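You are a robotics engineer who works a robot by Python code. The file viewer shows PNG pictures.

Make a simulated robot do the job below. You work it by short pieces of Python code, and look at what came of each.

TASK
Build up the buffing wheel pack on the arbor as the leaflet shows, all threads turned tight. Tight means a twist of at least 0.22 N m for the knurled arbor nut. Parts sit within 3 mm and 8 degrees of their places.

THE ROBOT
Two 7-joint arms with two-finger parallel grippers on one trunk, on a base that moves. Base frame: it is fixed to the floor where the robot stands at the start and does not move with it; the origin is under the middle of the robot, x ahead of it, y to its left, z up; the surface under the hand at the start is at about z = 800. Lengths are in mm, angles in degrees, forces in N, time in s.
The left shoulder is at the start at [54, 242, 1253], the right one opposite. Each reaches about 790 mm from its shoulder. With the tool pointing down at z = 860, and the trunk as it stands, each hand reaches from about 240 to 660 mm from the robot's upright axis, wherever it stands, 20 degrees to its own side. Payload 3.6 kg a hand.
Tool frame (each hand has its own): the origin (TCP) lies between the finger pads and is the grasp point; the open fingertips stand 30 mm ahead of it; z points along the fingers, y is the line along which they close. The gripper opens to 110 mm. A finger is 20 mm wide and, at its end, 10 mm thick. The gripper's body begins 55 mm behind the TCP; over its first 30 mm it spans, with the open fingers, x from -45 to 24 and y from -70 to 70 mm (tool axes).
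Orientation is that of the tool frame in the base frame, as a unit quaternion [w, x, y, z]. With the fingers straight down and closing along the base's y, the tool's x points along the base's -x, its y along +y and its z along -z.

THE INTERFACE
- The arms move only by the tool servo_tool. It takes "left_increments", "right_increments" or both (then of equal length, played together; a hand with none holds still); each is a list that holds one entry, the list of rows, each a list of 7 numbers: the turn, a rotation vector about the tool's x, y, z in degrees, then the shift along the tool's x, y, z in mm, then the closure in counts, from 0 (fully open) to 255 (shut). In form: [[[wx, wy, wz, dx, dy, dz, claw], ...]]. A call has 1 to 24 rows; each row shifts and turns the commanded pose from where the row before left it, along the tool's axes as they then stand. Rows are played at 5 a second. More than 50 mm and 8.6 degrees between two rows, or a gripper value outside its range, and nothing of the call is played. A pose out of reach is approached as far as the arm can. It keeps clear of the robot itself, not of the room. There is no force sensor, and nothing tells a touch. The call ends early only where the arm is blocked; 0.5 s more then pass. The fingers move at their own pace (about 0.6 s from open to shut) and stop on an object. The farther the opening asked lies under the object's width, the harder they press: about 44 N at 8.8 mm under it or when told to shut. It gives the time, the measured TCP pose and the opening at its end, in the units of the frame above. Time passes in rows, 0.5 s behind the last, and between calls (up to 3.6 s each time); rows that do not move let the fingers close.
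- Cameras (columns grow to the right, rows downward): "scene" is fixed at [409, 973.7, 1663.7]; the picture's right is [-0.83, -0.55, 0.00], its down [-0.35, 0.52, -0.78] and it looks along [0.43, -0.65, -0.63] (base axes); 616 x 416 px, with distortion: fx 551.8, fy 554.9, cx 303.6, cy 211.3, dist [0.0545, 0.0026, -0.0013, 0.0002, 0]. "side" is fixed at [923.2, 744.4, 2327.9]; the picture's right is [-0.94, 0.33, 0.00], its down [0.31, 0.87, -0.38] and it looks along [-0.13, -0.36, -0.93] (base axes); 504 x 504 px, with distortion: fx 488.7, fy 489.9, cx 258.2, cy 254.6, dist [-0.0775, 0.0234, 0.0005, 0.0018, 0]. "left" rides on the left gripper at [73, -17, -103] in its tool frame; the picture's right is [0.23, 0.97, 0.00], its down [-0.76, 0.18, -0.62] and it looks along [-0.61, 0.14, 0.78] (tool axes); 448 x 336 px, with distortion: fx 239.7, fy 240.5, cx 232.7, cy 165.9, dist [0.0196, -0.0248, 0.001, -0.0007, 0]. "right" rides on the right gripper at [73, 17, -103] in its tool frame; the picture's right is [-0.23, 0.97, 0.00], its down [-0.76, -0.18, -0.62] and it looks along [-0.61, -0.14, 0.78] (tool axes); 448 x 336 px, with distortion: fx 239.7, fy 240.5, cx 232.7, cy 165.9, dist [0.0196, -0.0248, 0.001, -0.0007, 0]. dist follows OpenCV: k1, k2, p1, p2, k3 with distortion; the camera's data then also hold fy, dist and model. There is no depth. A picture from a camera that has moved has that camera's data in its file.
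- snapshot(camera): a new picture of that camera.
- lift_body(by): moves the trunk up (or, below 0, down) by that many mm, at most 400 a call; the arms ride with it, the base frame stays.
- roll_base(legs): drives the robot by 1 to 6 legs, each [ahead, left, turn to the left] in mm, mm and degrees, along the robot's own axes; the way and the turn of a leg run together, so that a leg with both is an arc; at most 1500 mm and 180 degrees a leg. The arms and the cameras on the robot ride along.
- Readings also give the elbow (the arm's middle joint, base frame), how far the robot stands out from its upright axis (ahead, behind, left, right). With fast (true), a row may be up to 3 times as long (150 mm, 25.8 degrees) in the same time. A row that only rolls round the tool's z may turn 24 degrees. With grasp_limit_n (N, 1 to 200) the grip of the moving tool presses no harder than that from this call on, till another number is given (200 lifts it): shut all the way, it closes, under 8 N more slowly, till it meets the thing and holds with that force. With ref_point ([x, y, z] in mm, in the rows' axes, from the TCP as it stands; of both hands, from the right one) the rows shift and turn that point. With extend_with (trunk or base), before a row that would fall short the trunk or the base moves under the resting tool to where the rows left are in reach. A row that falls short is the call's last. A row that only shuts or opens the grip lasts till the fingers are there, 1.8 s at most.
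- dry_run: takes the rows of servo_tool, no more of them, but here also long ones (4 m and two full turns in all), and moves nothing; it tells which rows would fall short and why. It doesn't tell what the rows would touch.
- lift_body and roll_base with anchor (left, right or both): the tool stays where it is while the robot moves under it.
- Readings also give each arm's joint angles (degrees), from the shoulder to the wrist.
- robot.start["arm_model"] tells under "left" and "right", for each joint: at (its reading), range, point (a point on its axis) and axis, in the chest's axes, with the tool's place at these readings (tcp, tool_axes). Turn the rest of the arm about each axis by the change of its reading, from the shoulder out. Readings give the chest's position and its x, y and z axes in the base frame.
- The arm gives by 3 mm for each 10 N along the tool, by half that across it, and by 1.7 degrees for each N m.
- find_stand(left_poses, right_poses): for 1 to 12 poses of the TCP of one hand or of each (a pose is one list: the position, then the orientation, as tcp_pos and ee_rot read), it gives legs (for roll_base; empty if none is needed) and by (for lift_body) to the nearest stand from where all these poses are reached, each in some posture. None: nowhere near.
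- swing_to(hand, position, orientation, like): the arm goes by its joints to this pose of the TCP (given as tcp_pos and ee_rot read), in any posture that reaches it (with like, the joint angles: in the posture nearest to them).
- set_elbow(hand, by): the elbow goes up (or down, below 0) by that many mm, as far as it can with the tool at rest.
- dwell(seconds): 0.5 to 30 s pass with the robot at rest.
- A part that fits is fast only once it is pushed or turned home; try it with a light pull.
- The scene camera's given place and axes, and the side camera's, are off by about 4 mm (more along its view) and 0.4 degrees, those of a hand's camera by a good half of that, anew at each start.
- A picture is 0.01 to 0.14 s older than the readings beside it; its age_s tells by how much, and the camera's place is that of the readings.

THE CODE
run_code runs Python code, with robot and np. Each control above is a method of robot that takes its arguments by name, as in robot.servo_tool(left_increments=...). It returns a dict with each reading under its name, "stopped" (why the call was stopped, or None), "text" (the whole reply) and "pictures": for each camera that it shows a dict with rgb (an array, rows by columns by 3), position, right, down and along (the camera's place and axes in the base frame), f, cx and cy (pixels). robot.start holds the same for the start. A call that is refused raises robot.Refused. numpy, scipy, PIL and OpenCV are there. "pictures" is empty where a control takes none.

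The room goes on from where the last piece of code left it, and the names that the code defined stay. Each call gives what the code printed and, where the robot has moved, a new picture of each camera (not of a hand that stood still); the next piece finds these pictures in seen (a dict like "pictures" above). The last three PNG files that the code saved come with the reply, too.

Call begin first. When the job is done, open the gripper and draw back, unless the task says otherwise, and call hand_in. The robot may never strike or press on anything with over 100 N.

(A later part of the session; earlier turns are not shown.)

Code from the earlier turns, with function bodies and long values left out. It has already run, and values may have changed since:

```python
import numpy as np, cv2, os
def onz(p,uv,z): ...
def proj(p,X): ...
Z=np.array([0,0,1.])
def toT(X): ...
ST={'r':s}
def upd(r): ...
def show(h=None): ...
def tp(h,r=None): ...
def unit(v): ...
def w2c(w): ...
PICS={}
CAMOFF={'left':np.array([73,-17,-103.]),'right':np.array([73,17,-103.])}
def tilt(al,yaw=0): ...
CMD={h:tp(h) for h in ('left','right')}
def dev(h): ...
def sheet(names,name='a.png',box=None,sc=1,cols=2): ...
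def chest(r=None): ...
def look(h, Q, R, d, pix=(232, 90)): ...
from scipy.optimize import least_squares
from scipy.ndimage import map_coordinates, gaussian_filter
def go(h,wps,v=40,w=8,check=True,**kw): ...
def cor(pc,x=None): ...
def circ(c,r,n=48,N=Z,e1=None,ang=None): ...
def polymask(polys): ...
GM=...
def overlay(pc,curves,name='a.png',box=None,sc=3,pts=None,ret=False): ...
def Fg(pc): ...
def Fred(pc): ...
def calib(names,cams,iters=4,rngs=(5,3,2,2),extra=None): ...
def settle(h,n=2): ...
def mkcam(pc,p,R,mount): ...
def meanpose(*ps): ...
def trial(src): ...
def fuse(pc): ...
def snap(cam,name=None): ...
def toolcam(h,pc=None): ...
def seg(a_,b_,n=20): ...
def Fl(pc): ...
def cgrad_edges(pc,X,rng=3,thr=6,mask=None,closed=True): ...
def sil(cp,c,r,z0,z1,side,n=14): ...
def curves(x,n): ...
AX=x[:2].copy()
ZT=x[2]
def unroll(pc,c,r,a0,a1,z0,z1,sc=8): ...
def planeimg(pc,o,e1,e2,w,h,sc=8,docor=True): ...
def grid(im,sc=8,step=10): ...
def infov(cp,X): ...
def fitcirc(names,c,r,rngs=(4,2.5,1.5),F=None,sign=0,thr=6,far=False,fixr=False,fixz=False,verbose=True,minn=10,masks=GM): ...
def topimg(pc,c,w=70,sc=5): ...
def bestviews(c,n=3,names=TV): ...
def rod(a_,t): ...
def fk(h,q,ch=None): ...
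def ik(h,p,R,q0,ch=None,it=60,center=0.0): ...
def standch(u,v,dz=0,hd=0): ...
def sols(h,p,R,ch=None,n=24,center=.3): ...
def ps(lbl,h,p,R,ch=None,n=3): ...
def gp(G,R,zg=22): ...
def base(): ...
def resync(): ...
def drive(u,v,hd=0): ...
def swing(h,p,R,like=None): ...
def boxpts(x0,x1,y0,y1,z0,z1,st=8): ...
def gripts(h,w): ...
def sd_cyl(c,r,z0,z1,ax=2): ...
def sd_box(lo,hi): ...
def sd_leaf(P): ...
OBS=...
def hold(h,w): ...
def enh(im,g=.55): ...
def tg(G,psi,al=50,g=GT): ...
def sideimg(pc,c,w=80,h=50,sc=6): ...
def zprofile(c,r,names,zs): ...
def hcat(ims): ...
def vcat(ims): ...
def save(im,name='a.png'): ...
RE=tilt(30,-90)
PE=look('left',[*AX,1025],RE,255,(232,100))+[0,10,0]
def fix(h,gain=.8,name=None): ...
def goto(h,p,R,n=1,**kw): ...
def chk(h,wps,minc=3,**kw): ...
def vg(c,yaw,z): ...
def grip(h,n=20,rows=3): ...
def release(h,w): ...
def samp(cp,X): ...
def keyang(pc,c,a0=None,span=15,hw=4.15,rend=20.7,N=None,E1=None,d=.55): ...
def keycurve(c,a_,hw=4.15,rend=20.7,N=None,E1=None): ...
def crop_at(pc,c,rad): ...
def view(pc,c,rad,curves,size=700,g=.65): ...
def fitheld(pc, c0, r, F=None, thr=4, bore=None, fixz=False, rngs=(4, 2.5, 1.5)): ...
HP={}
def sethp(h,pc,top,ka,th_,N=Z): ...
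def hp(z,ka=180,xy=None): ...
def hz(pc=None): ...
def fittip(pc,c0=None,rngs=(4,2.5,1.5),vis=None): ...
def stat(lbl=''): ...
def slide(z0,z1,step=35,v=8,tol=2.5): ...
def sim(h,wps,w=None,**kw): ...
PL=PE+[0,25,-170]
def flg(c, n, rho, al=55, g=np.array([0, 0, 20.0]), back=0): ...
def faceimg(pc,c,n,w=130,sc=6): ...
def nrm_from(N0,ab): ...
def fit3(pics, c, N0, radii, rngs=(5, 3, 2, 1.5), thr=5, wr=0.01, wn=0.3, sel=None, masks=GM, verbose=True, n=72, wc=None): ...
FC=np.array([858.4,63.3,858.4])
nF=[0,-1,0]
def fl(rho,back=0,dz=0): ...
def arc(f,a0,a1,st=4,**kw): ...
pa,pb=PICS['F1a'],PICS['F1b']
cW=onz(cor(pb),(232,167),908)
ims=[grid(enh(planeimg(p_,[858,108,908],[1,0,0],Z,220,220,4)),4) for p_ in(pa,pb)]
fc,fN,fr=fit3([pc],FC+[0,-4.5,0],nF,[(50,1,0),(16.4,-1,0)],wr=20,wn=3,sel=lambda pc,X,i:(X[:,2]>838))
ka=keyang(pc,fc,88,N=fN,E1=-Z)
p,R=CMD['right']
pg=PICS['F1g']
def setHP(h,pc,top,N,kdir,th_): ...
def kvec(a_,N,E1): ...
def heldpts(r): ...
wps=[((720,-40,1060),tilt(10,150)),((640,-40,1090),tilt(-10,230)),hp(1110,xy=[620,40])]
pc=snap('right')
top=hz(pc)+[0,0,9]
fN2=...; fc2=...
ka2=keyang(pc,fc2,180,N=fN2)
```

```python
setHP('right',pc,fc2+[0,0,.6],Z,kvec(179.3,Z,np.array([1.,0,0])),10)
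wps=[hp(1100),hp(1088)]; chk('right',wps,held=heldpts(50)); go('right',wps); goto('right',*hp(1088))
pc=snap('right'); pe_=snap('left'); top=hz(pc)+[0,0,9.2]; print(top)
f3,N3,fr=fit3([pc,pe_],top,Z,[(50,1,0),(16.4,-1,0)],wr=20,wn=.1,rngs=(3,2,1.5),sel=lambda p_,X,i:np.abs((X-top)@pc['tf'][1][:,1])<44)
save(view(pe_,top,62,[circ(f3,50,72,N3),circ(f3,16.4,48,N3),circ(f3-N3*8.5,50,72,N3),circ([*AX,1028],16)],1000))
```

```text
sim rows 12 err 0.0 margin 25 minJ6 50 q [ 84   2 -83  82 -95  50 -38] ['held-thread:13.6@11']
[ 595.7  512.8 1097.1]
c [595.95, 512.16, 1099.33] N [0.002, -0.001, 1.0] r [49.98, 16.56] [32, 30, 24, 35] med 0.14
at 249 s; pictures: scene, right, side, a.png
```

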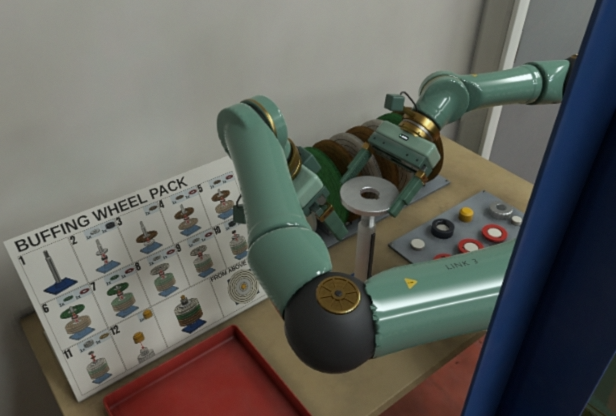

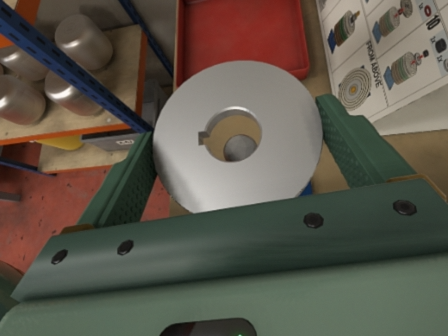

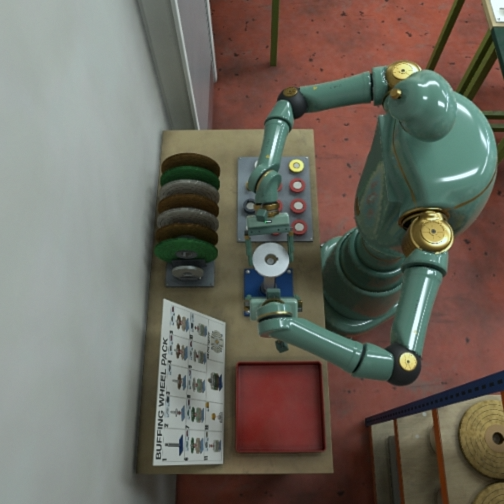

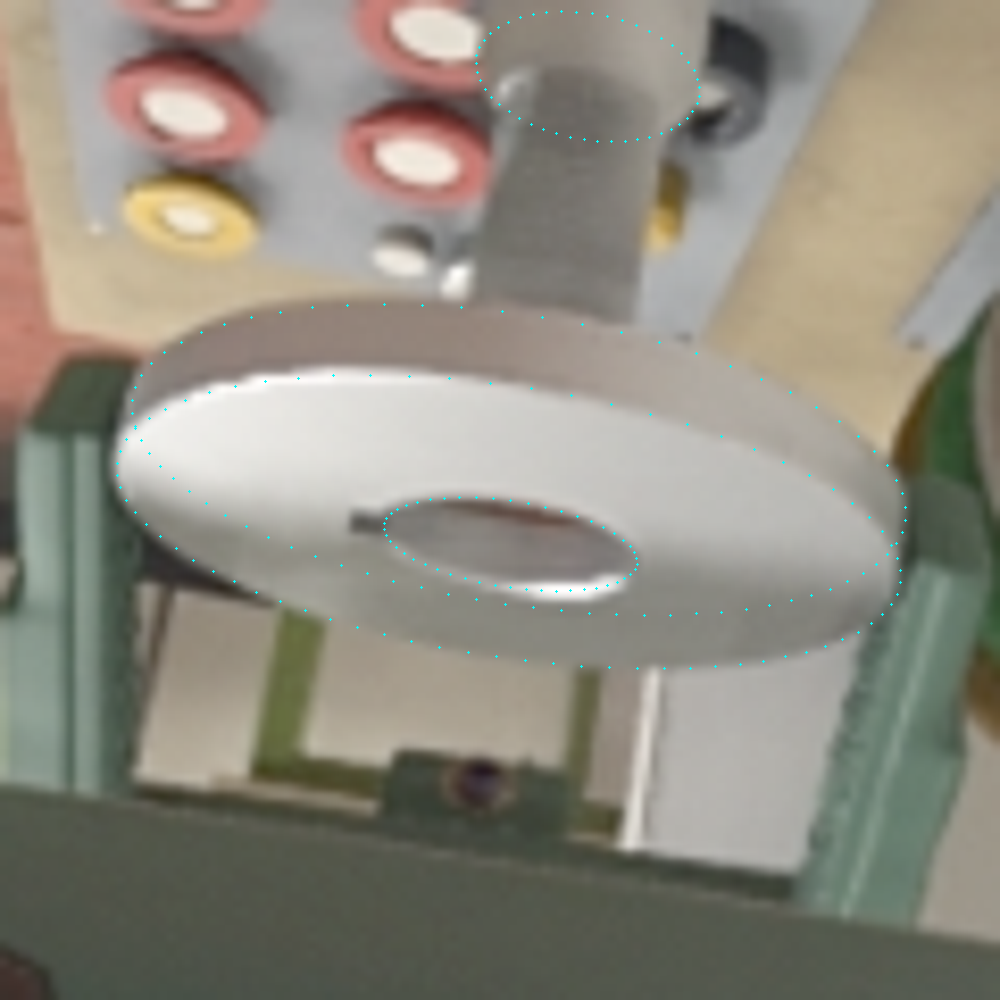

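```python
ka=keyang(pc,f3+[0,0,.3],180); print(ka)
setHP('right',pc,f3+[0,0,.3],Z,kvec(ka[0],Z,np.array([1.,0,0])),10)
def engage(z_try=1016):
    h=HP['h']; k_=HP.get('ka',180)
    go(h,[hp(1040,k_)]*2,v=12); stat('1040'); fix(h,.6); go(h,[hp(1040,k_)]*2); fix(h,.4); 
    go(h,[hp(1023,k_)]*2,v=4); pc,d0=stat('1023')
    go(h,[hp(z_try,k_)]*2,v=2); pc2,d1=stat('%d'%z_try); return d1[2]-d0[2]
print(engage()); pe_=snap('left'); q=hz(snap('right'))
save(view(pe_,q,62,[circ(q+[0,0,9.5],50,72),circ(q+[0,0,.7],50,72)],1000))
```

```text
(180.79999999999995, 105.19605231358912, (180.39999999999995, 181.19999999999993))
1040 cmd [ 596.4  511.9 1040. ] meas-cmd [-1.4  1.1  0.9] rot [0.04, -0.02, 0.06] w 98.9
1023 cmd [ 596.4  511.9 1023. ] meas-cmd [ 1.1 -1.5 -0.5] rot [0.05, 0.11, 0.11] w 98.9
1016 cmd [ 596.4  511.9 1016. ] meas-cmd [ 0.6 -2.   1.2] rot [-0.01, -0.02, 0.04] w 98.9
1.6394941174719406
at 253 s; pictures: scene, right, side, a.png
```

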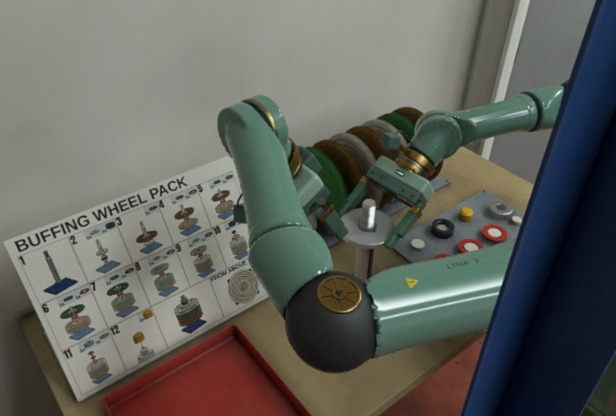

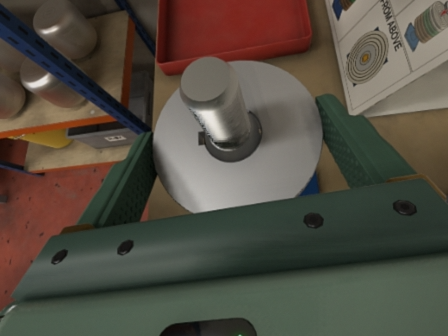

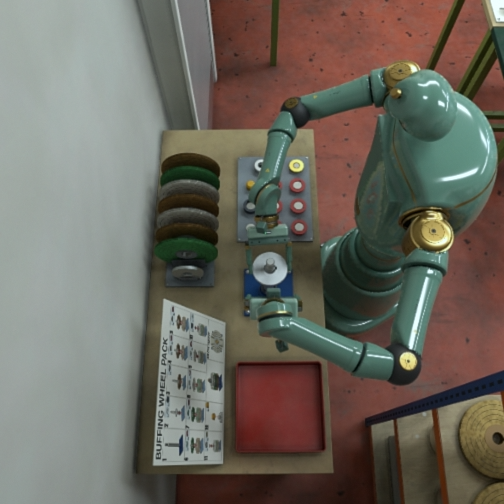

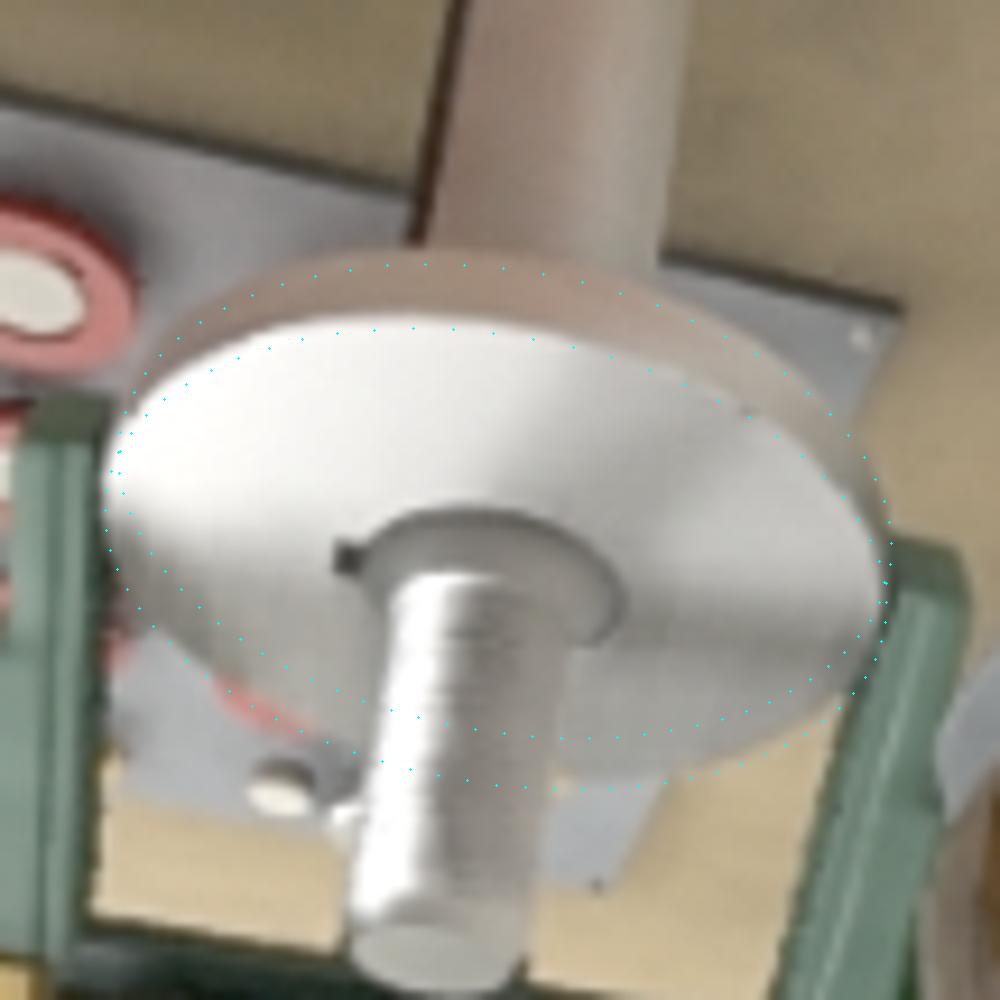

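```python
chk('right',[hp(860)],ignore=('stack',))
slide(1016,1010,v=2); slide(1010,866)
go('right',[hp(862)]*2,v=2); stat('862'); go('right',[hp(860)]*2,v=2); stat('860')
release('right',110)
p,R=CMD['right']; wps=[(p-R[:,2]*80,R),(p-R[:,2]*80+[0,-100,120],R)]; OBS['stack']=sd_cyl(AX,50,800,871); chk('right',wps); go('right',wps,v=20)
go('left',[(PE+[0,35,0],RE),(PL+[0,10,0],RE),(PL+[0,10,0],RE)]); pe1=snap('left','E3')
save(view(pe1,[*AX,860],70,[circ([*AX,860.5],50,72),circ([*AX,869.5],50,72)],1000))
```

```text
sim rows 7 err 0.0 margin 18 minJ6 40 q [ 58  -5 -85  56 -89  40 -71] ['fing-boss:19.8@6']
1010 cmd [ 596.4  511.9 1010. ] meas-cmd [ 1.3 -1.9  1.4] rot [-0.02, -0.08, 0.03] w 98.9
975 cmd [596.4 511.9 975. ] meas-cmd [ 0.1 -1.3  1.3] rot [0.19, -0.02, 0.1] w 98.9
940 cmd [596.4 511.9 940. ] meas-cmd [ 1.2 -2.5  0.5] rot [0.14, -0.08, 0.03] w 98.9
905 cmd [596.4 511.9 905. ] meas-cmd [ 0.8 -1.6  1.3] rot [0.13, -0.07, 0.02] w 98.9
870 cmd [596.4 511.9 870. ] meas-cmd [-0.8 -1.5  1.4] rot [-0.03, -0.08, 0.15] w 98.9
866 cmd [596.4 511.9 866. ] meas-cmd [-0.1 -2.2  0.7] rot [-0.05, 0.03, 0.12] w 98.9
862 cmd [596.4 511.9 862. ] meas-cmd [ 0.3 -1.6  0.4] rot [0.06, 0.1, 0.14] w 98.9
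860 cmd [596.4 511.9 860. ] meas-cmd [ 0.2 -1.5  1. ] rot [0.07, -0.0, 0.07] w 98.9
open 110.1
sim rows 11 err 0.0 margin 22 minJ6 40 q [ 74  30 -82 101 -90  49 -52] ['fing-stack:5.2@0']
at 268 s; pictures: scene, right, left, side, a.png
```

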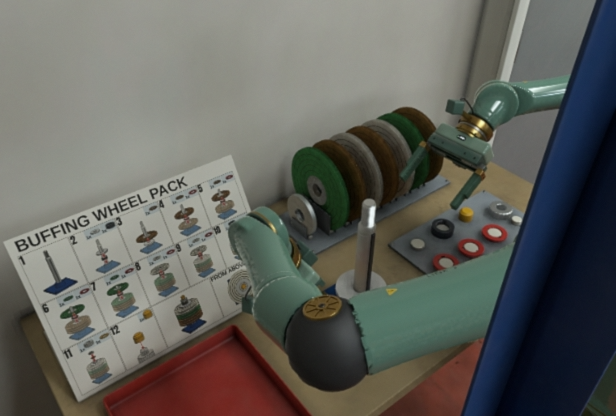

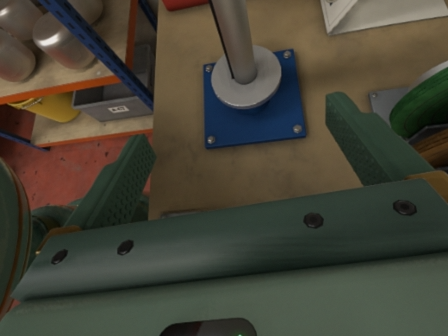

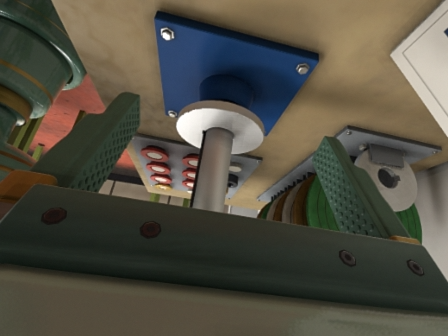

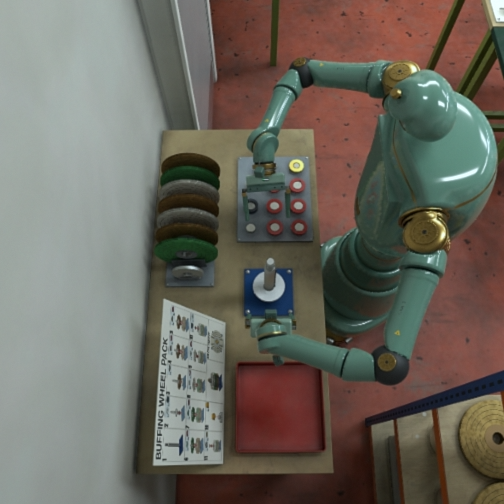

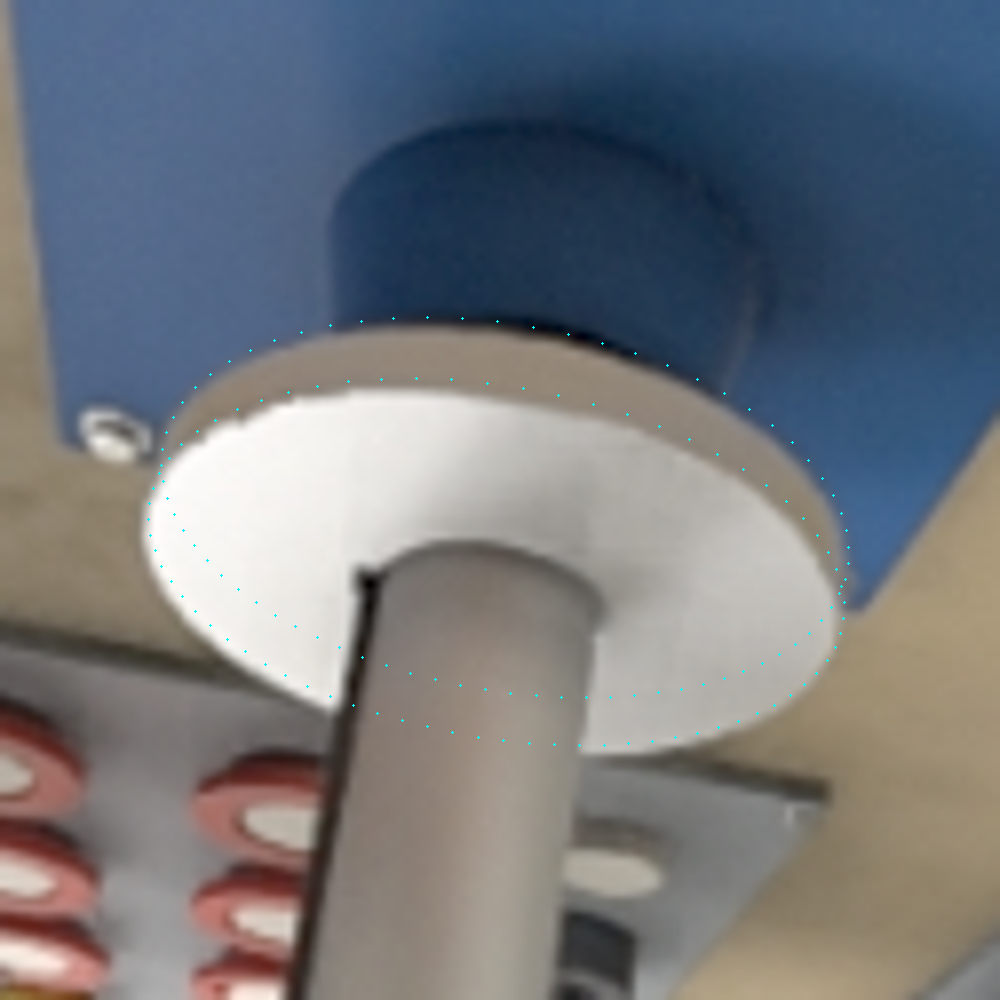

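```python
go('left',[(PE+[0,35,0],RE),(PE+[0,35,10],RE)]); pc=snap('left')
im0=grid(enh(planeimg(pc,[858,425,908],[1,0,0],Z,120,120,6)),6); save(im0)
WV={i:417-50*i for i in range(7)}
def wg(i,rho,top=True,r=88,C=None):
    R=tilt(-rho,180) if top else tilt(rho,0); C=np.array([858,WV[i],908.]) if C is None else np.array(C,float)
    return (C-r*R[:,2],R)
def wplace(c,psi,yup,r=88):
    z=np.array([np.cos(np.radians(psi)),np.sin(np.radians(psi)),0]); y=Z*yup; R=np.c_[np.cross(y,z),y,z]; return (np.array(c,float)-r*z,R)
def wheelpts(r=88,th_=16): return np.vstack([circ([0,dy,r],r_,48,[0,1,0]) for dy in(-th_/2,th_/2) for r_ in(100,80,60,40,22)])
p0,R0=wg(6,22)
o=sim('right',[((620,150,1100),tilt(-20,225),w2c(34)),(p0-R0[:,2]*80,R0),(p0,R0)],ignore=(('fing','W6'),))
wps=[(p0+[0,0,70],R0),(p0+[-120,0,170],R0),wplace([640,250,1120],70,1),wplace([*AX,1110],105,1),wplace([*AX,879],105,1)]
o=sim('right',wps,w=16,start=o['end'],q0=o['q'],held=wheelpts(),ignore=('W6',('held','shaft'),('held','thread'),('held','key'),('held','stack')),lim=40)
```

```text
sim rows 20 err 0.0 margin 25 minJ6 50 q [  91   22 -100   62 -124   73   26] ['fing-W5:10.0@19']
sim rows 50 err 68.4 margin 0 minJ6 5 q [  61  -10 -121   22 -132  -85  -17] ['fing-stack:8.0@49', 'fore-b2:8.6@49', 'wj-b2:10.6@49', 'body-plate:15.0@49', 'held-W5:16.9@13', 'body-table:19.0@49', 'fing-W5:21.3@0', 'held-rackplate:22.3@0', 'wrist-b2:22.6@49']
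at 270 s; pictures: scene, left, side, a.png
```

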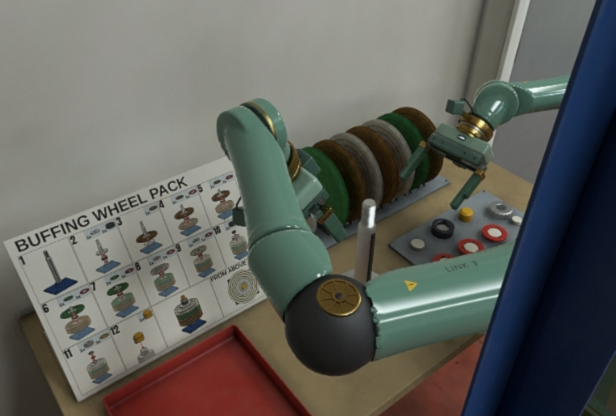

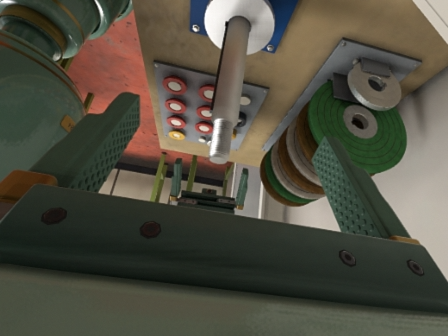

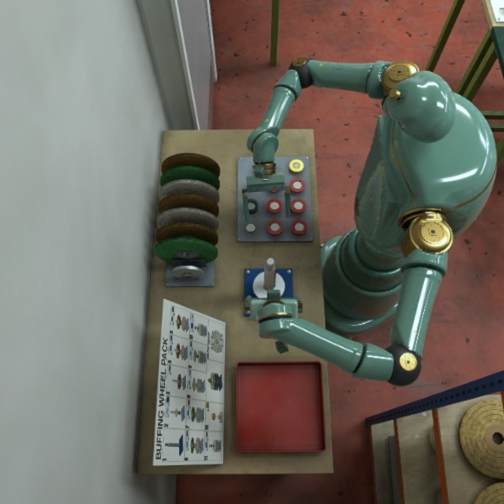

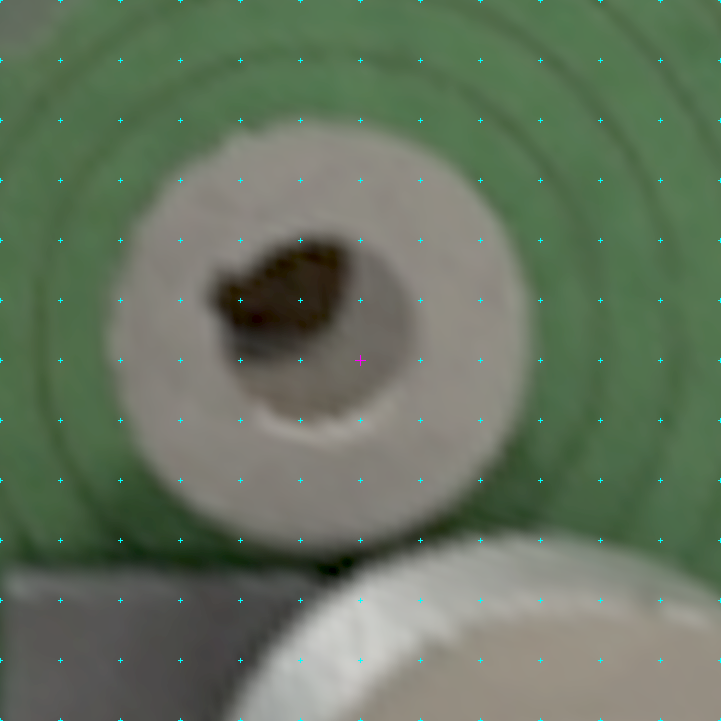

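```python
S3=standch(228,310)
for psi in (45,75,105):
    for z in (1110,879): ps(f'psi {psi} z {z}','right',*wplace([*AX,z],psi,1),S3)
for i,rho in ((6,22),(3,22),(3,60),(1,60)): ps(f'pick {i} {rho}','right',*wg(i,rho),S3)
```

```text
psi 45 z 1110
     [ -3  -7 -59 129  -8 -47 107] m 15 elb [250 129 947]
     [  85   -2 -116  129   11 -111 -132] m 15 elb [ 582  102 1182]
     [ 37   7 -84 129 124  74 -55] m 15 elb [444  57 986]
psi 45 z 879
     [  40    8 -111   90  -49  -71 -140] m 31 elb [449  53 990]
     [  0   4 -60  90  61  19  18] m 27 elb [261  69 939]
     [  -4    2  -55   90 -124  -15 -144] m 25 elb [244  80 941]
psi 75 z 1110
     [  94   20 -119  124  -37  -46 -130] m 20 elb [ 580  -14 1230]
     [  84   24 -109  124  126   37   16] m 20 elb [ 568  -32 1187]
     [ 35  19 -59 124  47 -32  99] m 20 elb [440  -8 994]
psi 75 z 879
     [ 38  19 -89  85  32  22  82] m 42 elb [443  -8 996]
     [  48   18 -103   85 -109  -32 -101] m 41 elb [ 481   -3 1024]
     [  6   3 -39  86 112 -43   0] m 26 elb [303  68 940]
psi 105 z 1110
     [  93   19 -113   94   22   42  126] m 34 elb [ 582   -7 1227]
     [ 39   5 -40  94 123 -74  51] m 28 elb [ 470   60 1005]
     [  98   16 -121   94 -123  -46  -39] m 26 elb [ 586    6 1254]
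psi 105 z 879
     [ 55   6 -97  50 -22  67 122] m 29 elb [ 513   64 1045]
     [  65    2 -123   50 -133  -70  -34] m 24 elb [ 540   80 1081]
     [ 29  -8 -27  50 126 -94  13] m 15 elb [425 123 981]
pick 6 22
     [  78   34  -79   84   85  -90 -102] m 57 elb [ 543  -81 1175]
     [  97   32 -109   84 -125   70   40] m 38 elb [ 557  -76 1252]
     [ 45  -8   1  84 127 126 -44] m 15 elb [ 497  112 1032]
pick 3 22
     [ 79  11 -79  71  82 -96 -91] m 34 elb [ 579   37 1168]
     [  97    9 -110   71 -123   73   48] m 32 elb [ 591   44 1251]
     [ 50 -15 -19  71 134 120 -19] m 8 elb [ 509  155 1059]
pick 3 60
     [ 46  16 -67  96  14 -89 -83] m 39 elb [ 487    9 1026]
     [ 29   4 -44  96 133  80  25] m 27 elb [421  67 973]
pick 1 60
     [ 63   1 -88  80  26 -94 -63] m 24 elb [ 542   90 1084]
     [ 38  -7 -56  80 128  85  36] m 16 elb [ 458  129 1003]
     [ 101  -16 -140   80 -164   77  112] m 0 elb [ 573  173 1257]
at 270 s; pictures: none, as the robot has not moved
```

```python
def jpath(h,q0,q1,n=None,ch=None):
    q0=np.array(q0,float);q1=np.array(q1,float); n=n or max(3,int(np.abs(q1-q0).max()/14))
    return [fk(h,q0+(q1-q0)*t,ch)[:2] for t in np.linspace(0,1,n+1)[1:]]
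def sd_caps(segs):
    def f(P):
        d=np.full(len(P),1e9)
        for a_,b_,r_ in segs:
            t=np.clip((P-a_)@(b_-a_)/max((b_-a_)@(b_-a_),1e-6),0,1); d=np.minimum(d,np.linalg.norm(P-a_-t[:,None]*(b_-a_),axis=1)-r_)
        return d
    return f
def selfobs(h):
    o='left' if h=='right' else 'right'; p,R,P,A=fk(o,ST['r'][o+'_joint angles']); c0,C=chest()
    L=lambda *x:p+R@np.array(x,float)
    OBS['other']=sd_caps([(P[1],P[3],65),(P[3],P[5],55),(P[5],L(0,0,-100),45),(L(0,-45,-78),L(0,45,-78),36),(L(0,58,-50),L(0,58,22),16),(L(0,-58,-50),L(0,-58,22),16),(L(30,0,-125),L(78,CAMOFF[o][1],-117),22),(L(-30,0,-75),L(-30,0,-76),28)])
    OBS['torso']=sd_caps([(c0+[-25,0,-260],c0+[-15,0,-20],165),(c0+[0,0,150],c0+[0,0,280],115)])
IGN=(('upper','torso'),('elbow','torso'))
_sim1=sim
def sim(h,wps,ignore=(),**kw):
    selfobs(h); return _sim1(h,wps,ignore=tuple(ignore)+IGN,**kw)
go('left',[(PE+[-40,35,110],RE)]); go('right',[tg([560,200,1100],90)])
drive(228,310); show()
WV={i:423-51*i for i in range(7)}
def setW():
    for i in WV:
        if 'W%d'%i in OBS: OBS['W%d'%i]=sd_cyl([858,908],100,WV[i]-8.5,WV[i]+8.5,ax=1)
setW(); OBS['F0']=sd_cyl([858,858],50,469,479,ax=1)
p0,R0=wg(6,20)
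wps=[((680,170,1120),tilt(-20,225),w2c(34)),(p0-R0[:,2]*70,R0)]
chk('right',wps); go('right',wps); goto('right',*wps[-1]); pc=snap('right','W6a'); show('right')
def wheelcurves(C,N=(0,1,0),th_=16): return [circ(np.array(C)+unit(N)*d,100,120,N) for d in(-th_/2,th_/2)]
overlay(cor(pc),wheelcurves([858,WV[6],908])+wheelcurves([858,WV[5],908])+wheelcurves([858,WV[4],908]),name='b.png',box=(60,0,400,230),sc=4)
```

```text
base [228.9 304.9  -0.1] None
left T [ 614.2  661.5 1233.2] x [0.002, 0.867, -0.498] z [-0.003, -0.498, -0.867] w 110.1 J [106.0, 78.5, -74.6, 103.5, -97.0, 122.5, 82.4] elb [ 369.9  847.8 1276.2]
right T [ 618.1  204.8 1117.6] x [-0.001, 0.641, 0.768] z [0.008, 0.768, -0.641] w 110.1 J [81.1, 58.4, -75.7, 123.5, -86.1, 60.2, -49.9] elb [ 463.2 -186.9 1213.8]
base [228.9 304.9] -19.4 chest [ 261.7  307.2 1253.6] t 274.2 stopped None
sim rows 13 err 0.0 margin 20 minJ6 62 q [  98   37  -96   91 -131   88   32] []
right T [ 805.5  119.3 1055.9] x [0.941, -0.0, 0.337] z [0.337, 0.003, -0.941] w 33.9 J [94.3, 37.1, -91.3, 91.3, -134.3, 91.5, 29.3] elb [ 547.6  -98.8 1244.4]
base [228.7 304.8] -19.4 chest [ 263.1  308.4 1252.4] t 278.5 stopped None
at 279 s; pictures: scene, right, left, side, b.png
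```

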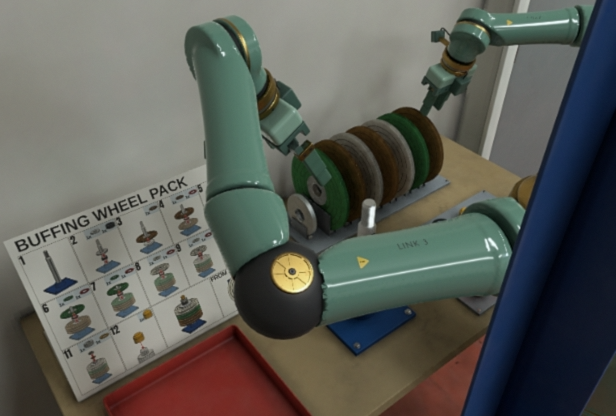

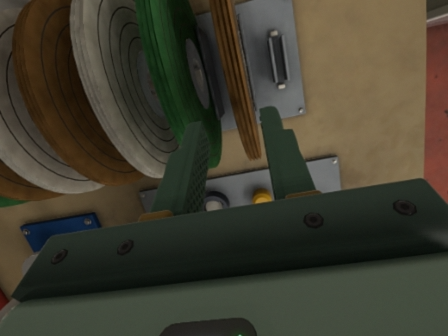

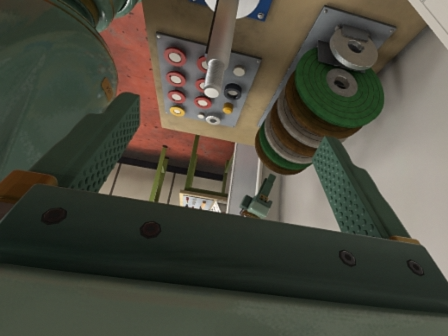

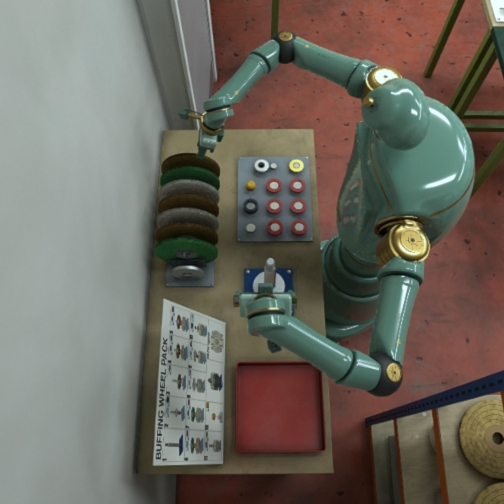

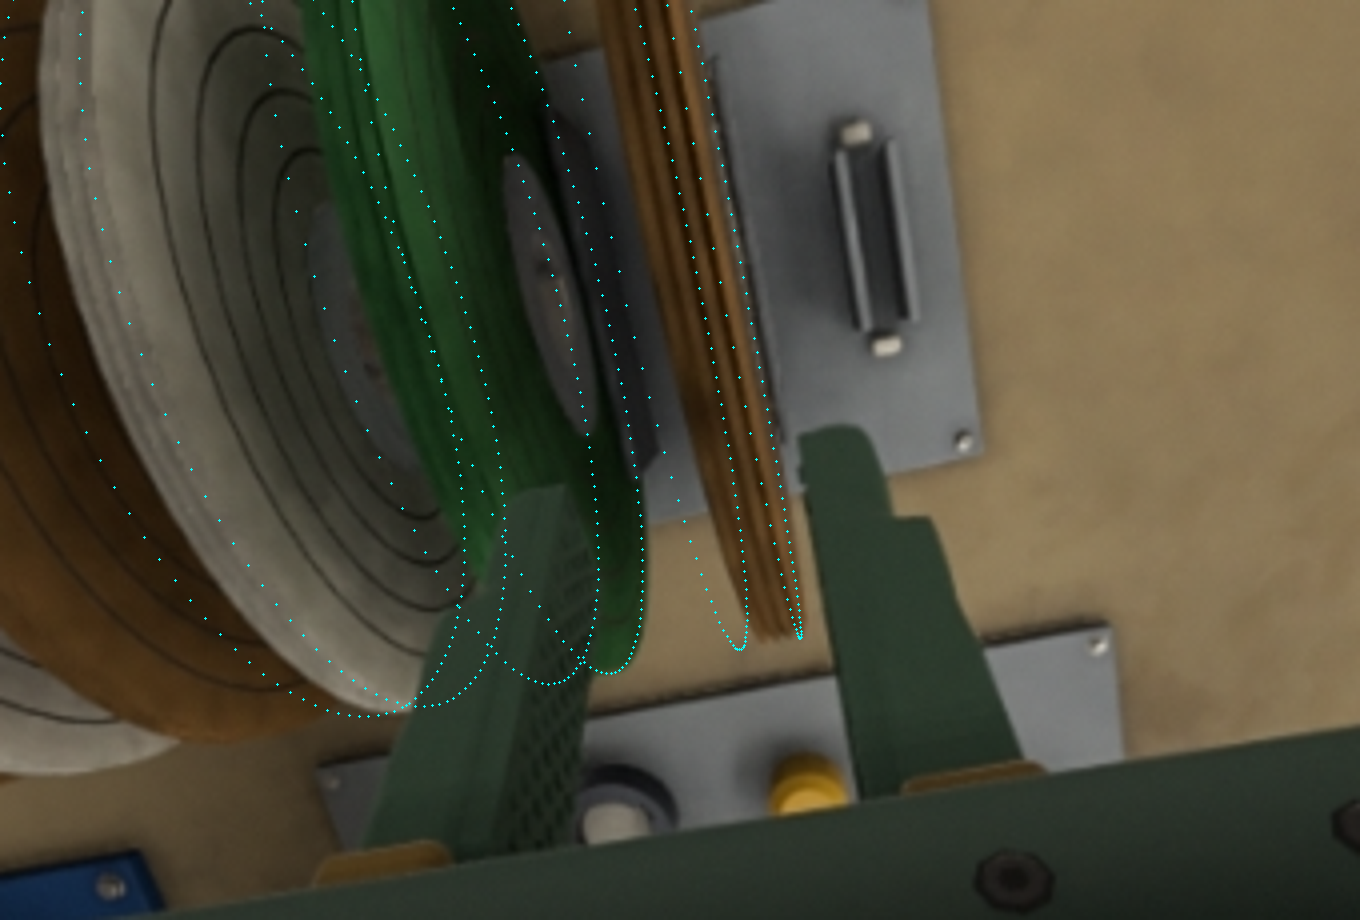

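```python
WV[6]=115.7; p0,R0=wg(6,20)
chk('right',[(p0,R0)],ignore=(('fing','W6'),)); go('right',[(p0-R0[:,2]*55,R0),(p0,R0),(p0,R0)],v=12); pa=snap('right')
grip('right',200); pg=snap('right','W6g')
go('right',[(p0+[0,0,65],R0)],v=8); go('right',[(p0+[-110,0,170],R0)]*2,v=25); del OBS['W6']; print(ST['r']['right_width'],dev('right'))
qa=ST['r']['right_joint angles']; P1=wplace([620,400,1140],105,1)
qb,e,el=ik('right',*P1,[93,19,-113,94,22,42,126]); print(qa,qb,e)
wps=jpath('right',qa,qb); print([np.round(w_[0]).tolist() for w_ in wps])
HI=(('held','shaft'),('held','thread'),('held','key'),('held','stack'),('held','boss'))
o=sim('right',wps,held=wheelpts(),lim=60)
sim('right',[wplace([*AX,1110],105,1),wplace([*AX,879],105,1)],start=o['end'],q0=o['q'],held=wheelpts(),ignore=HI,lim=40)
sheet([pa,pg],'a.png',box=(100,40,380,230),sc=3)
```

```text
sim rows 3 err 0.0 margin 29 minJ6 81 q [  89   34  -94   82 -134   81   31] ['fing-W5:12.8@2']
grip width 13.9 dev (array([0.5, 0.5, 0.6]), [-0.3, 0.34, 0.09])
13.9 (array([-1.9,  0.9,  0. ]), [0.17, 0.42, 0.06])
[109.6, 45.8, -90.1, 112.5, -128.8, 106.2, 33.1] [ 102.2   34.6 -119.3  100.6   13.4   54.9  128.6] 0.0009734247146214679
[[683.0, 141.0, 1134.0], [652.0, 165.0, 1117.0], [622.0, 189.0, 1109.0], [598.0, 212.0, 1110.0], [582.0, 235.0, 1117.0], [576.0, 257.0, 1127.0], [580.0, 276.0, 1138.0], [594.0, 293.0, 1145.0], [615.0, 306.0, 1146.0], [643.0, 315.0, 1140.0]]
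sim rows 30 err 0.0 margin 6 minJ6 52 q [ 72  39 -79 101 -32  52 166] ['held-W5:14.3@1', 'held-W4:49.7@3', 'held-thread:52.2@29', 'held-torso:59.1@20']
sim rows 15 err 0.0 margin 7 minJ6 36 q [ 55   7 -98  53 -20  65 122] ['fore-b2:4.3@14', 'wj-b2:6.3@14', 'fing-stack:8.0@14', 'body-plate:15.0@14', 'wrist-b2:18.3@14', 'body-table:19.0@14', 'fore-plate:20.9@14', 'wj-plate:22.9@14', 'fore-table:24.9@14']
at 286 s; pictures: scene, right, side, a.png
```

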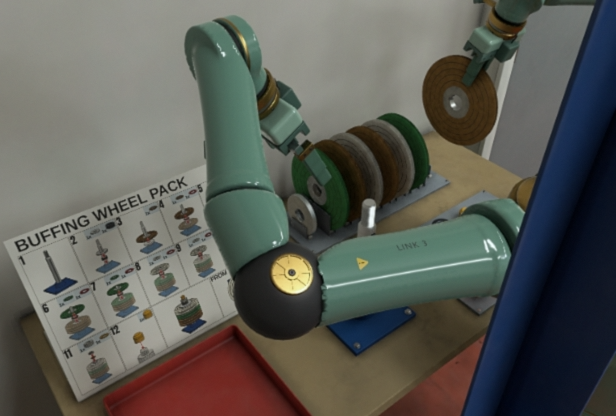

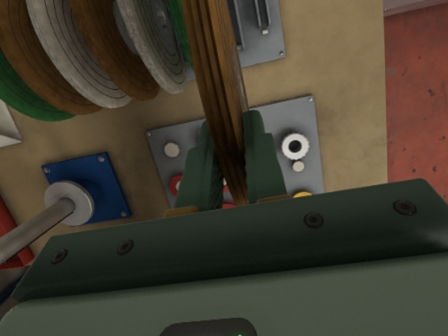

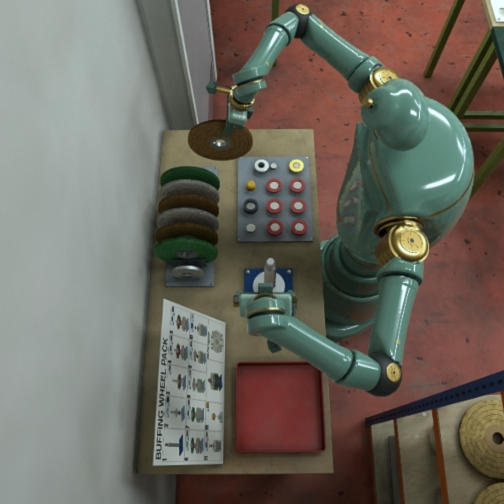

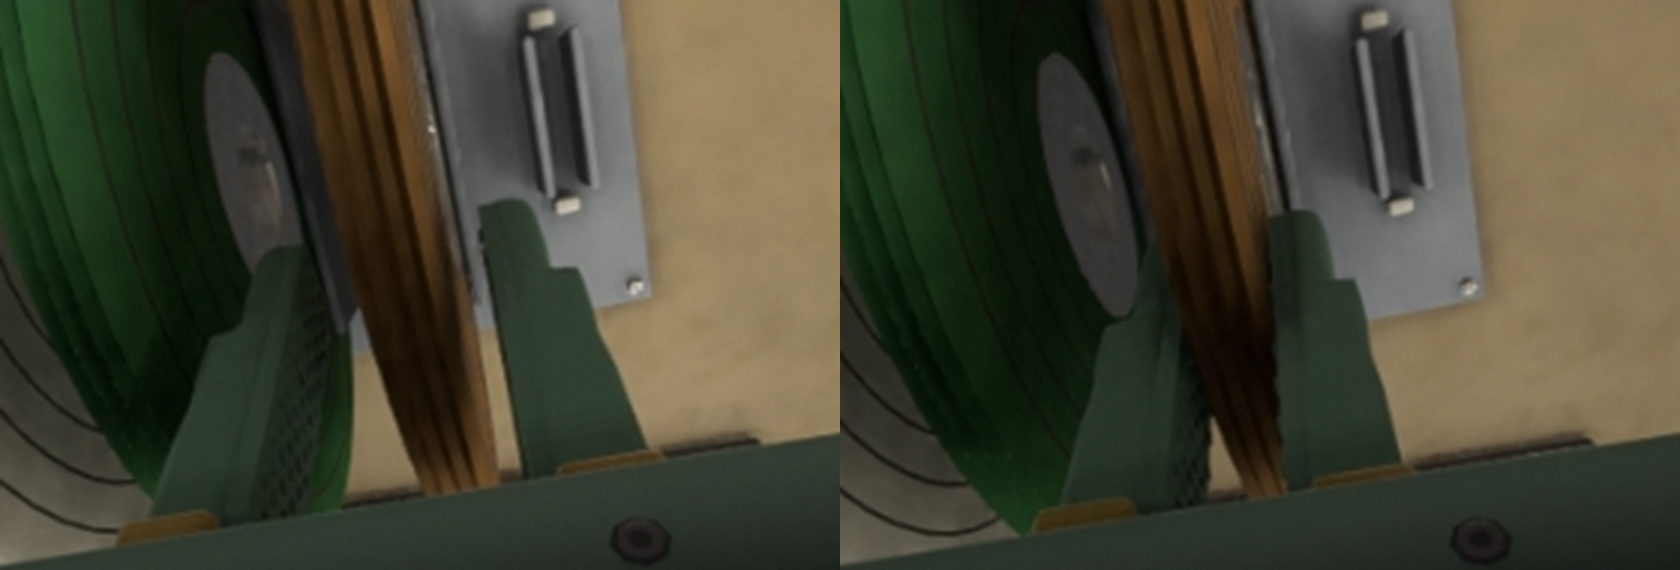

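```python
p,R=CMD['right']; go('right',[(p+[-50,-10,40],R)],v=25)
qa=ST['r']['right_joint angles']; wps=jpath('right',qa,qb)
chk('right',wps,held=wheelpts(),minc=20); go('right',wps,w=6,v=30); show('right')
RT=tilt(0,-90); PT=look('left',[*AX,1117],RT,185,(232,100)); print(PT)
wl=[(PT+[0,40,30],RT),(PT,RT)]; chk('left',wl); go('left',wl)
wps=[wplace([*AX,1120],105,1),wplace([*AX,1105],105,1)]; chk('right',wps,held=wheelpts()); go('right',wps); goto('right',*wps[-1]); show()
pc=snap('right'); pe_=snap('left')
```

```text
sim rows 27 err 0.0 margin 8 minJ6 52 q [ 74  39 -82 101 -29  52 164] []
right T [ 643.8  315.9 1138.8] x [-0.965, -0.262, 0.007] z [-0.262, 0.965, 0.004] w 13.9 J [65.0, 36.6, -69.3, 100.2, -42.8, 55.3, 172.7] elb [ 518.7  -99.6 1125.5]
base [228.7 304.9] -19.4 chest [ 263.   308.2 1251.6] t 294.9 stopped None
[ 598.3  510.4 1182.5]
sim rows 7 err 0.0 margin 22 minJ6 123 q [ 111   51  -83  122 -115  125  120] []
sim rows 6 err 0.1 margin 0 minJ6 37 q [ 73  22 -87  95 -25  37 163] ['held-other:0.9@0', 'held-thread:20.0@5']
Traceback (most recent call last):
  File "code61", line 7, in <module>
    wps=[wplace([*AX,1120],105,1),wplace([*AX,1105],105,1)]; chk('right',wps,held=wheelpts()); go('right',wps); goto('right',*wps[-1]); show()
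                                                             ~~~^^^^^^^^^^^^^^^^^^^^^^^^^^^^^
  File "code37", line 12, in chk
    if o['clear'] and o['clear'][0][0]<minc: raise Short('clearance %s'%(o['clear'][:3],))
                                             ^^^^^^^^^^^^^^^^^^^^^^^^^^^^^^^^^^^^^^^^^^^^^
Short: clearance [(0.9, ('held', 'other'), 0), (20.0, ('held', 'thread'), 5)]
at 297 s; pictures: scene, right, left, side
```

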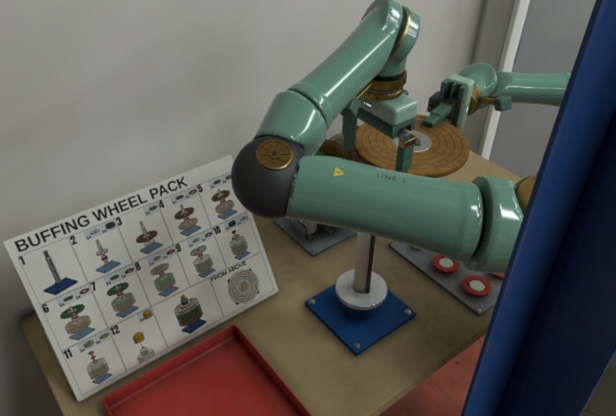

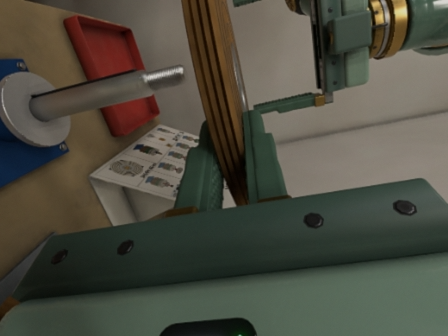

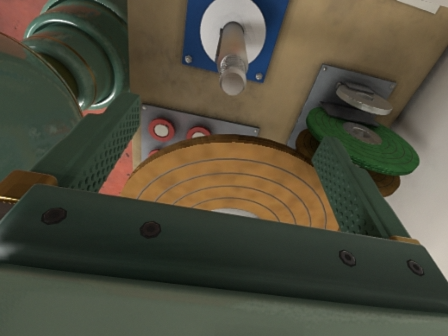

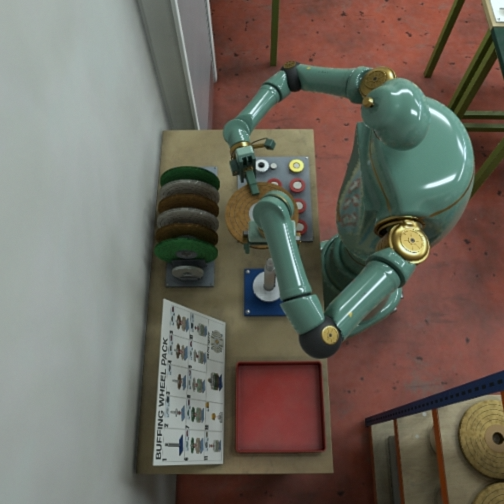

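```python
HELD={'left':None,'right':wheelpts()}
_selfobs0=selfobs
def selfobs(h):
    _selfobs0(h); o='left' if h=='right' else 'right'; OBS.pop('otherheld',None)
    if HELD[o] is not None:
        p,R=tp(o); X=p+HELD[o]@R.T; OBS['otherheld']=lambda P:np.linalg.norm(P[:,None]-X[None],axis=2).min(1)-6
go('left',[(PT+[0,0,25],RT)])
def elbow(h,by):
    r=upd(robot.set_elbow(hand=h,by=by)); print('elbow',r['stopped'],ST['r'][h+'_joint angles'],toT(ST['r'][h+'_elbow']),dev(h))
go('right',[wplace([620,400,1115],105,1)])
elbow('right',90)
wps=[wplace([*AX,1110],105,1),wplace([*AX,1100],105,1)]; chk('right',wps,held=wheelpts()); go('right',wps,v=25); goto('right',*wps[-1]); show()
PT=look('left',[*AX,1108],RT,185,(232,100)); chk('left',[(PT,RT)]); goto('left',PT,RT,0)
pc=snap('right'); pe_=snap('left')
```

```text
elbow None [89.9, 36.4, -107.9, 97.9, -0.4, 53.0, 137.1] [ 547.6  -94.7 1217.7] (array([ 0.8, -1.4, -1.3]), [0.03, 0.18, 0.25])
sim rows 6 err 0.0 margin 35 minJ6 38 q [  86   20 -106   94   10   38  135] ['held-thread:15.9@5']
left T [ 597.2  509.9 1207.3] x [-0.001, 1.0, -0.003] z [0.005, -0.003, -1.0] w 110.1 J [110.0, 49.9, -77.7, 120.7, -117.9, 132.1, 116.2] elb [ 492.9  768.7 1314.1]
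right T [ 618.5  426.8 1098.4] x [-0.965, -0.263, 0.003] z [-0.263, 0.965, -0.0] w 13.9 J [84.6, 20.4, -104.1, 94.1, 6.5, 38.0, 137.9] elb [ 578.1  -15.1 1190.6]
base [228.7 304.8] -19.4 chest [ 264.   309.1 1254.4] t 302.0 stopped None
sim rows 2 err 0.0 margin 21 minJ6 126 q [ 107   51  -81  123 -118  126  120] []
at 303 s; pictures: scene, right, left, side
```

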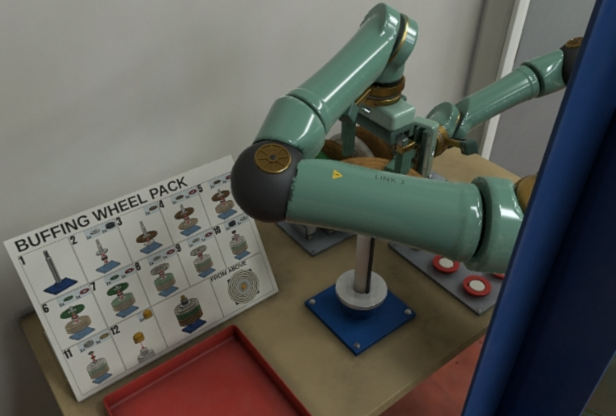

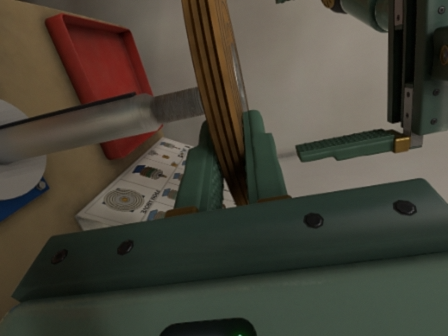

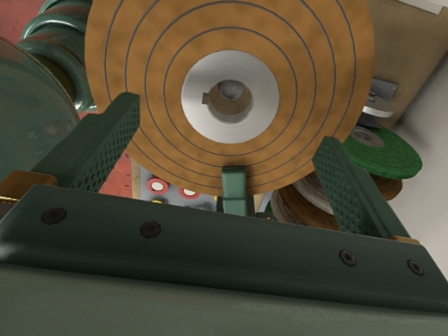

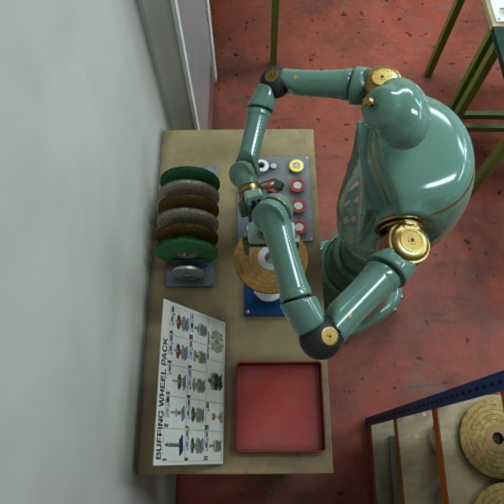

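```python
def valleys(cp,X,rng=3,thr=8,mask=None):
    uv=proj(cp,X); t=np.roll(uv,-1,0)-np.roll(uv,1,0); nrm=np.c_[t[:,1],-t[:,0]]; nrm/=np.linalg.norm(nrm,axis=1)[:,None]
    ss=np.arange(-rng-2,rng+2.01,.25); P_=uv[:,None,:]+ss[None,:,None]*nrm[:,None,:]
    prof=gaussian_filter(map_coordinates(cp['rgb'].astype(float).max(2),[P_[...,1],P_[...,0]],order=3,mode='nearest'),(0,1.5))
    g=np.minimum(prof[:,:-16],prof[:,16:])*.5+.25*(prof[:,:-16]+prof[:,16:])-prof[:,8:-8]; g2=.5*(prof[:,:-16]+prof[:,16:])-prof[:,8:-8]; ss=ss[8:-8]
    j=g.argmax(1); ok=(j>0)&(j<len(ss)-1); j=np.clip(j,1,len(ss)-2); i=np.arange(len(j)); gm,g0,gp=g2[i,j-1],g2[i,j],g2[i,j+1]
    off=ss[j]+np.clip(.25*.5*(gm-gp)/np.minimum(gm-2*g0+gp,-1e-6),-.4,.4); e=uv+off[:,None]*nrm; H,W=cp['rgb'].shape[:2]
    ok&=(g[i,j]>thr)&(e[:,0]>3)&(e[:,0]<W-4)&(e[:,1]>3)&(e[:,1]<H-4)
    if mask is not None: ok&=~mask[np.clip(e[:,1].round().astype(int),0,H-1),np.clip(e[:,0].round().astype(int),0,W-1)]
    return e,nrm,ok
WR=[36,48.6,61.5,74.4,87.2]
def fitwheel(pics,c,N0=Z,wr=.02,rngs=(5,3,2,1.5),wc=(0,0,1.),wn=.2,thr=3):
    N0=unit(N0); E=unit(np.cross(N0,[0.3,0.5,0.81])); x=np.r_[c,0,0,WR].astype(float); x0=x.copy()
    def C(y,i):
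        N=nrm_from(N0,y[3:5]); return circ(y[:3],y[5+i],90,N,unit(E-N*(E@N)))
    for rg in rngs:
        O=[]
        for pc in pics:
            cp=cor(pc); m=GM.get(pc['cam']) if pc.get('w',110)>105 else None
            for i in range(5): O.append((cp,i)+(cgrad_edges(cp,C(x,i),rg,5,m) if i==0 else valleys(cp,C(x,i),rg,thr,m)))
        def res(y): return np.concatenate([((proj(cp,C(y,i))-e)*nr).sum(1)[ok] for cp,i,e,nr,ok in O]+[(y[5:]-x0[5:])*wr,y[3:5]*wn,(y[:3]-x0[:3])*np.array(wc)])
        so=least_squares(res,x,loss='cauchy',f_scale=.5); x=so.x
    N=nrm_from(N0,x[3:5]); print('c',np.round(x[:3],2).tolist(),'tilt deg',np.round(np.degrees(N[:2]),2).tolist(),'r',np.round(x[5:],2).tolist(),[int(o[-1].sum()) for o in O],'med',round(float(np.median(np.abs(so.fun))),2))
    return x[:3],N,x[5:]
pt,Rt=pc['tf']; c0=pt+Rt@[0,7.5,88]; print(c0)
wc_,wN,wr_=fitwheel([pe_],c0); ka=keyang(pe_,wc_,N=wN); ka=keyang(pe_,wc_,ka[0],N=wN); print(ka)
save(hcat([view(pe_,wc_,100,[circ(wc_,r_,90,wN) for r_ in wr_],800),view(pe_,wc_,30,[circ(wc_,16.5,48,wN),circ(wc_-wN*14.3,16.5,48,wN),keycurve(wc_,ka[0],N=wN),circ([*AX,ZT],9.5)],800)]))
```

```text
[ 595.3  511.9 1107. ]
c [595.86, 510.68, 1106.96] tilt deg [0.12, -0.11] r [35.63, 48.17, 61.2, 74.22, 87.26] [90, 90, 86, 61, 52] med 0.09
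(-176.40000000000006, 122.524876079828, (-176.80000000000004, -175.80000000000007))
at 303 s; pictures: a.png
```

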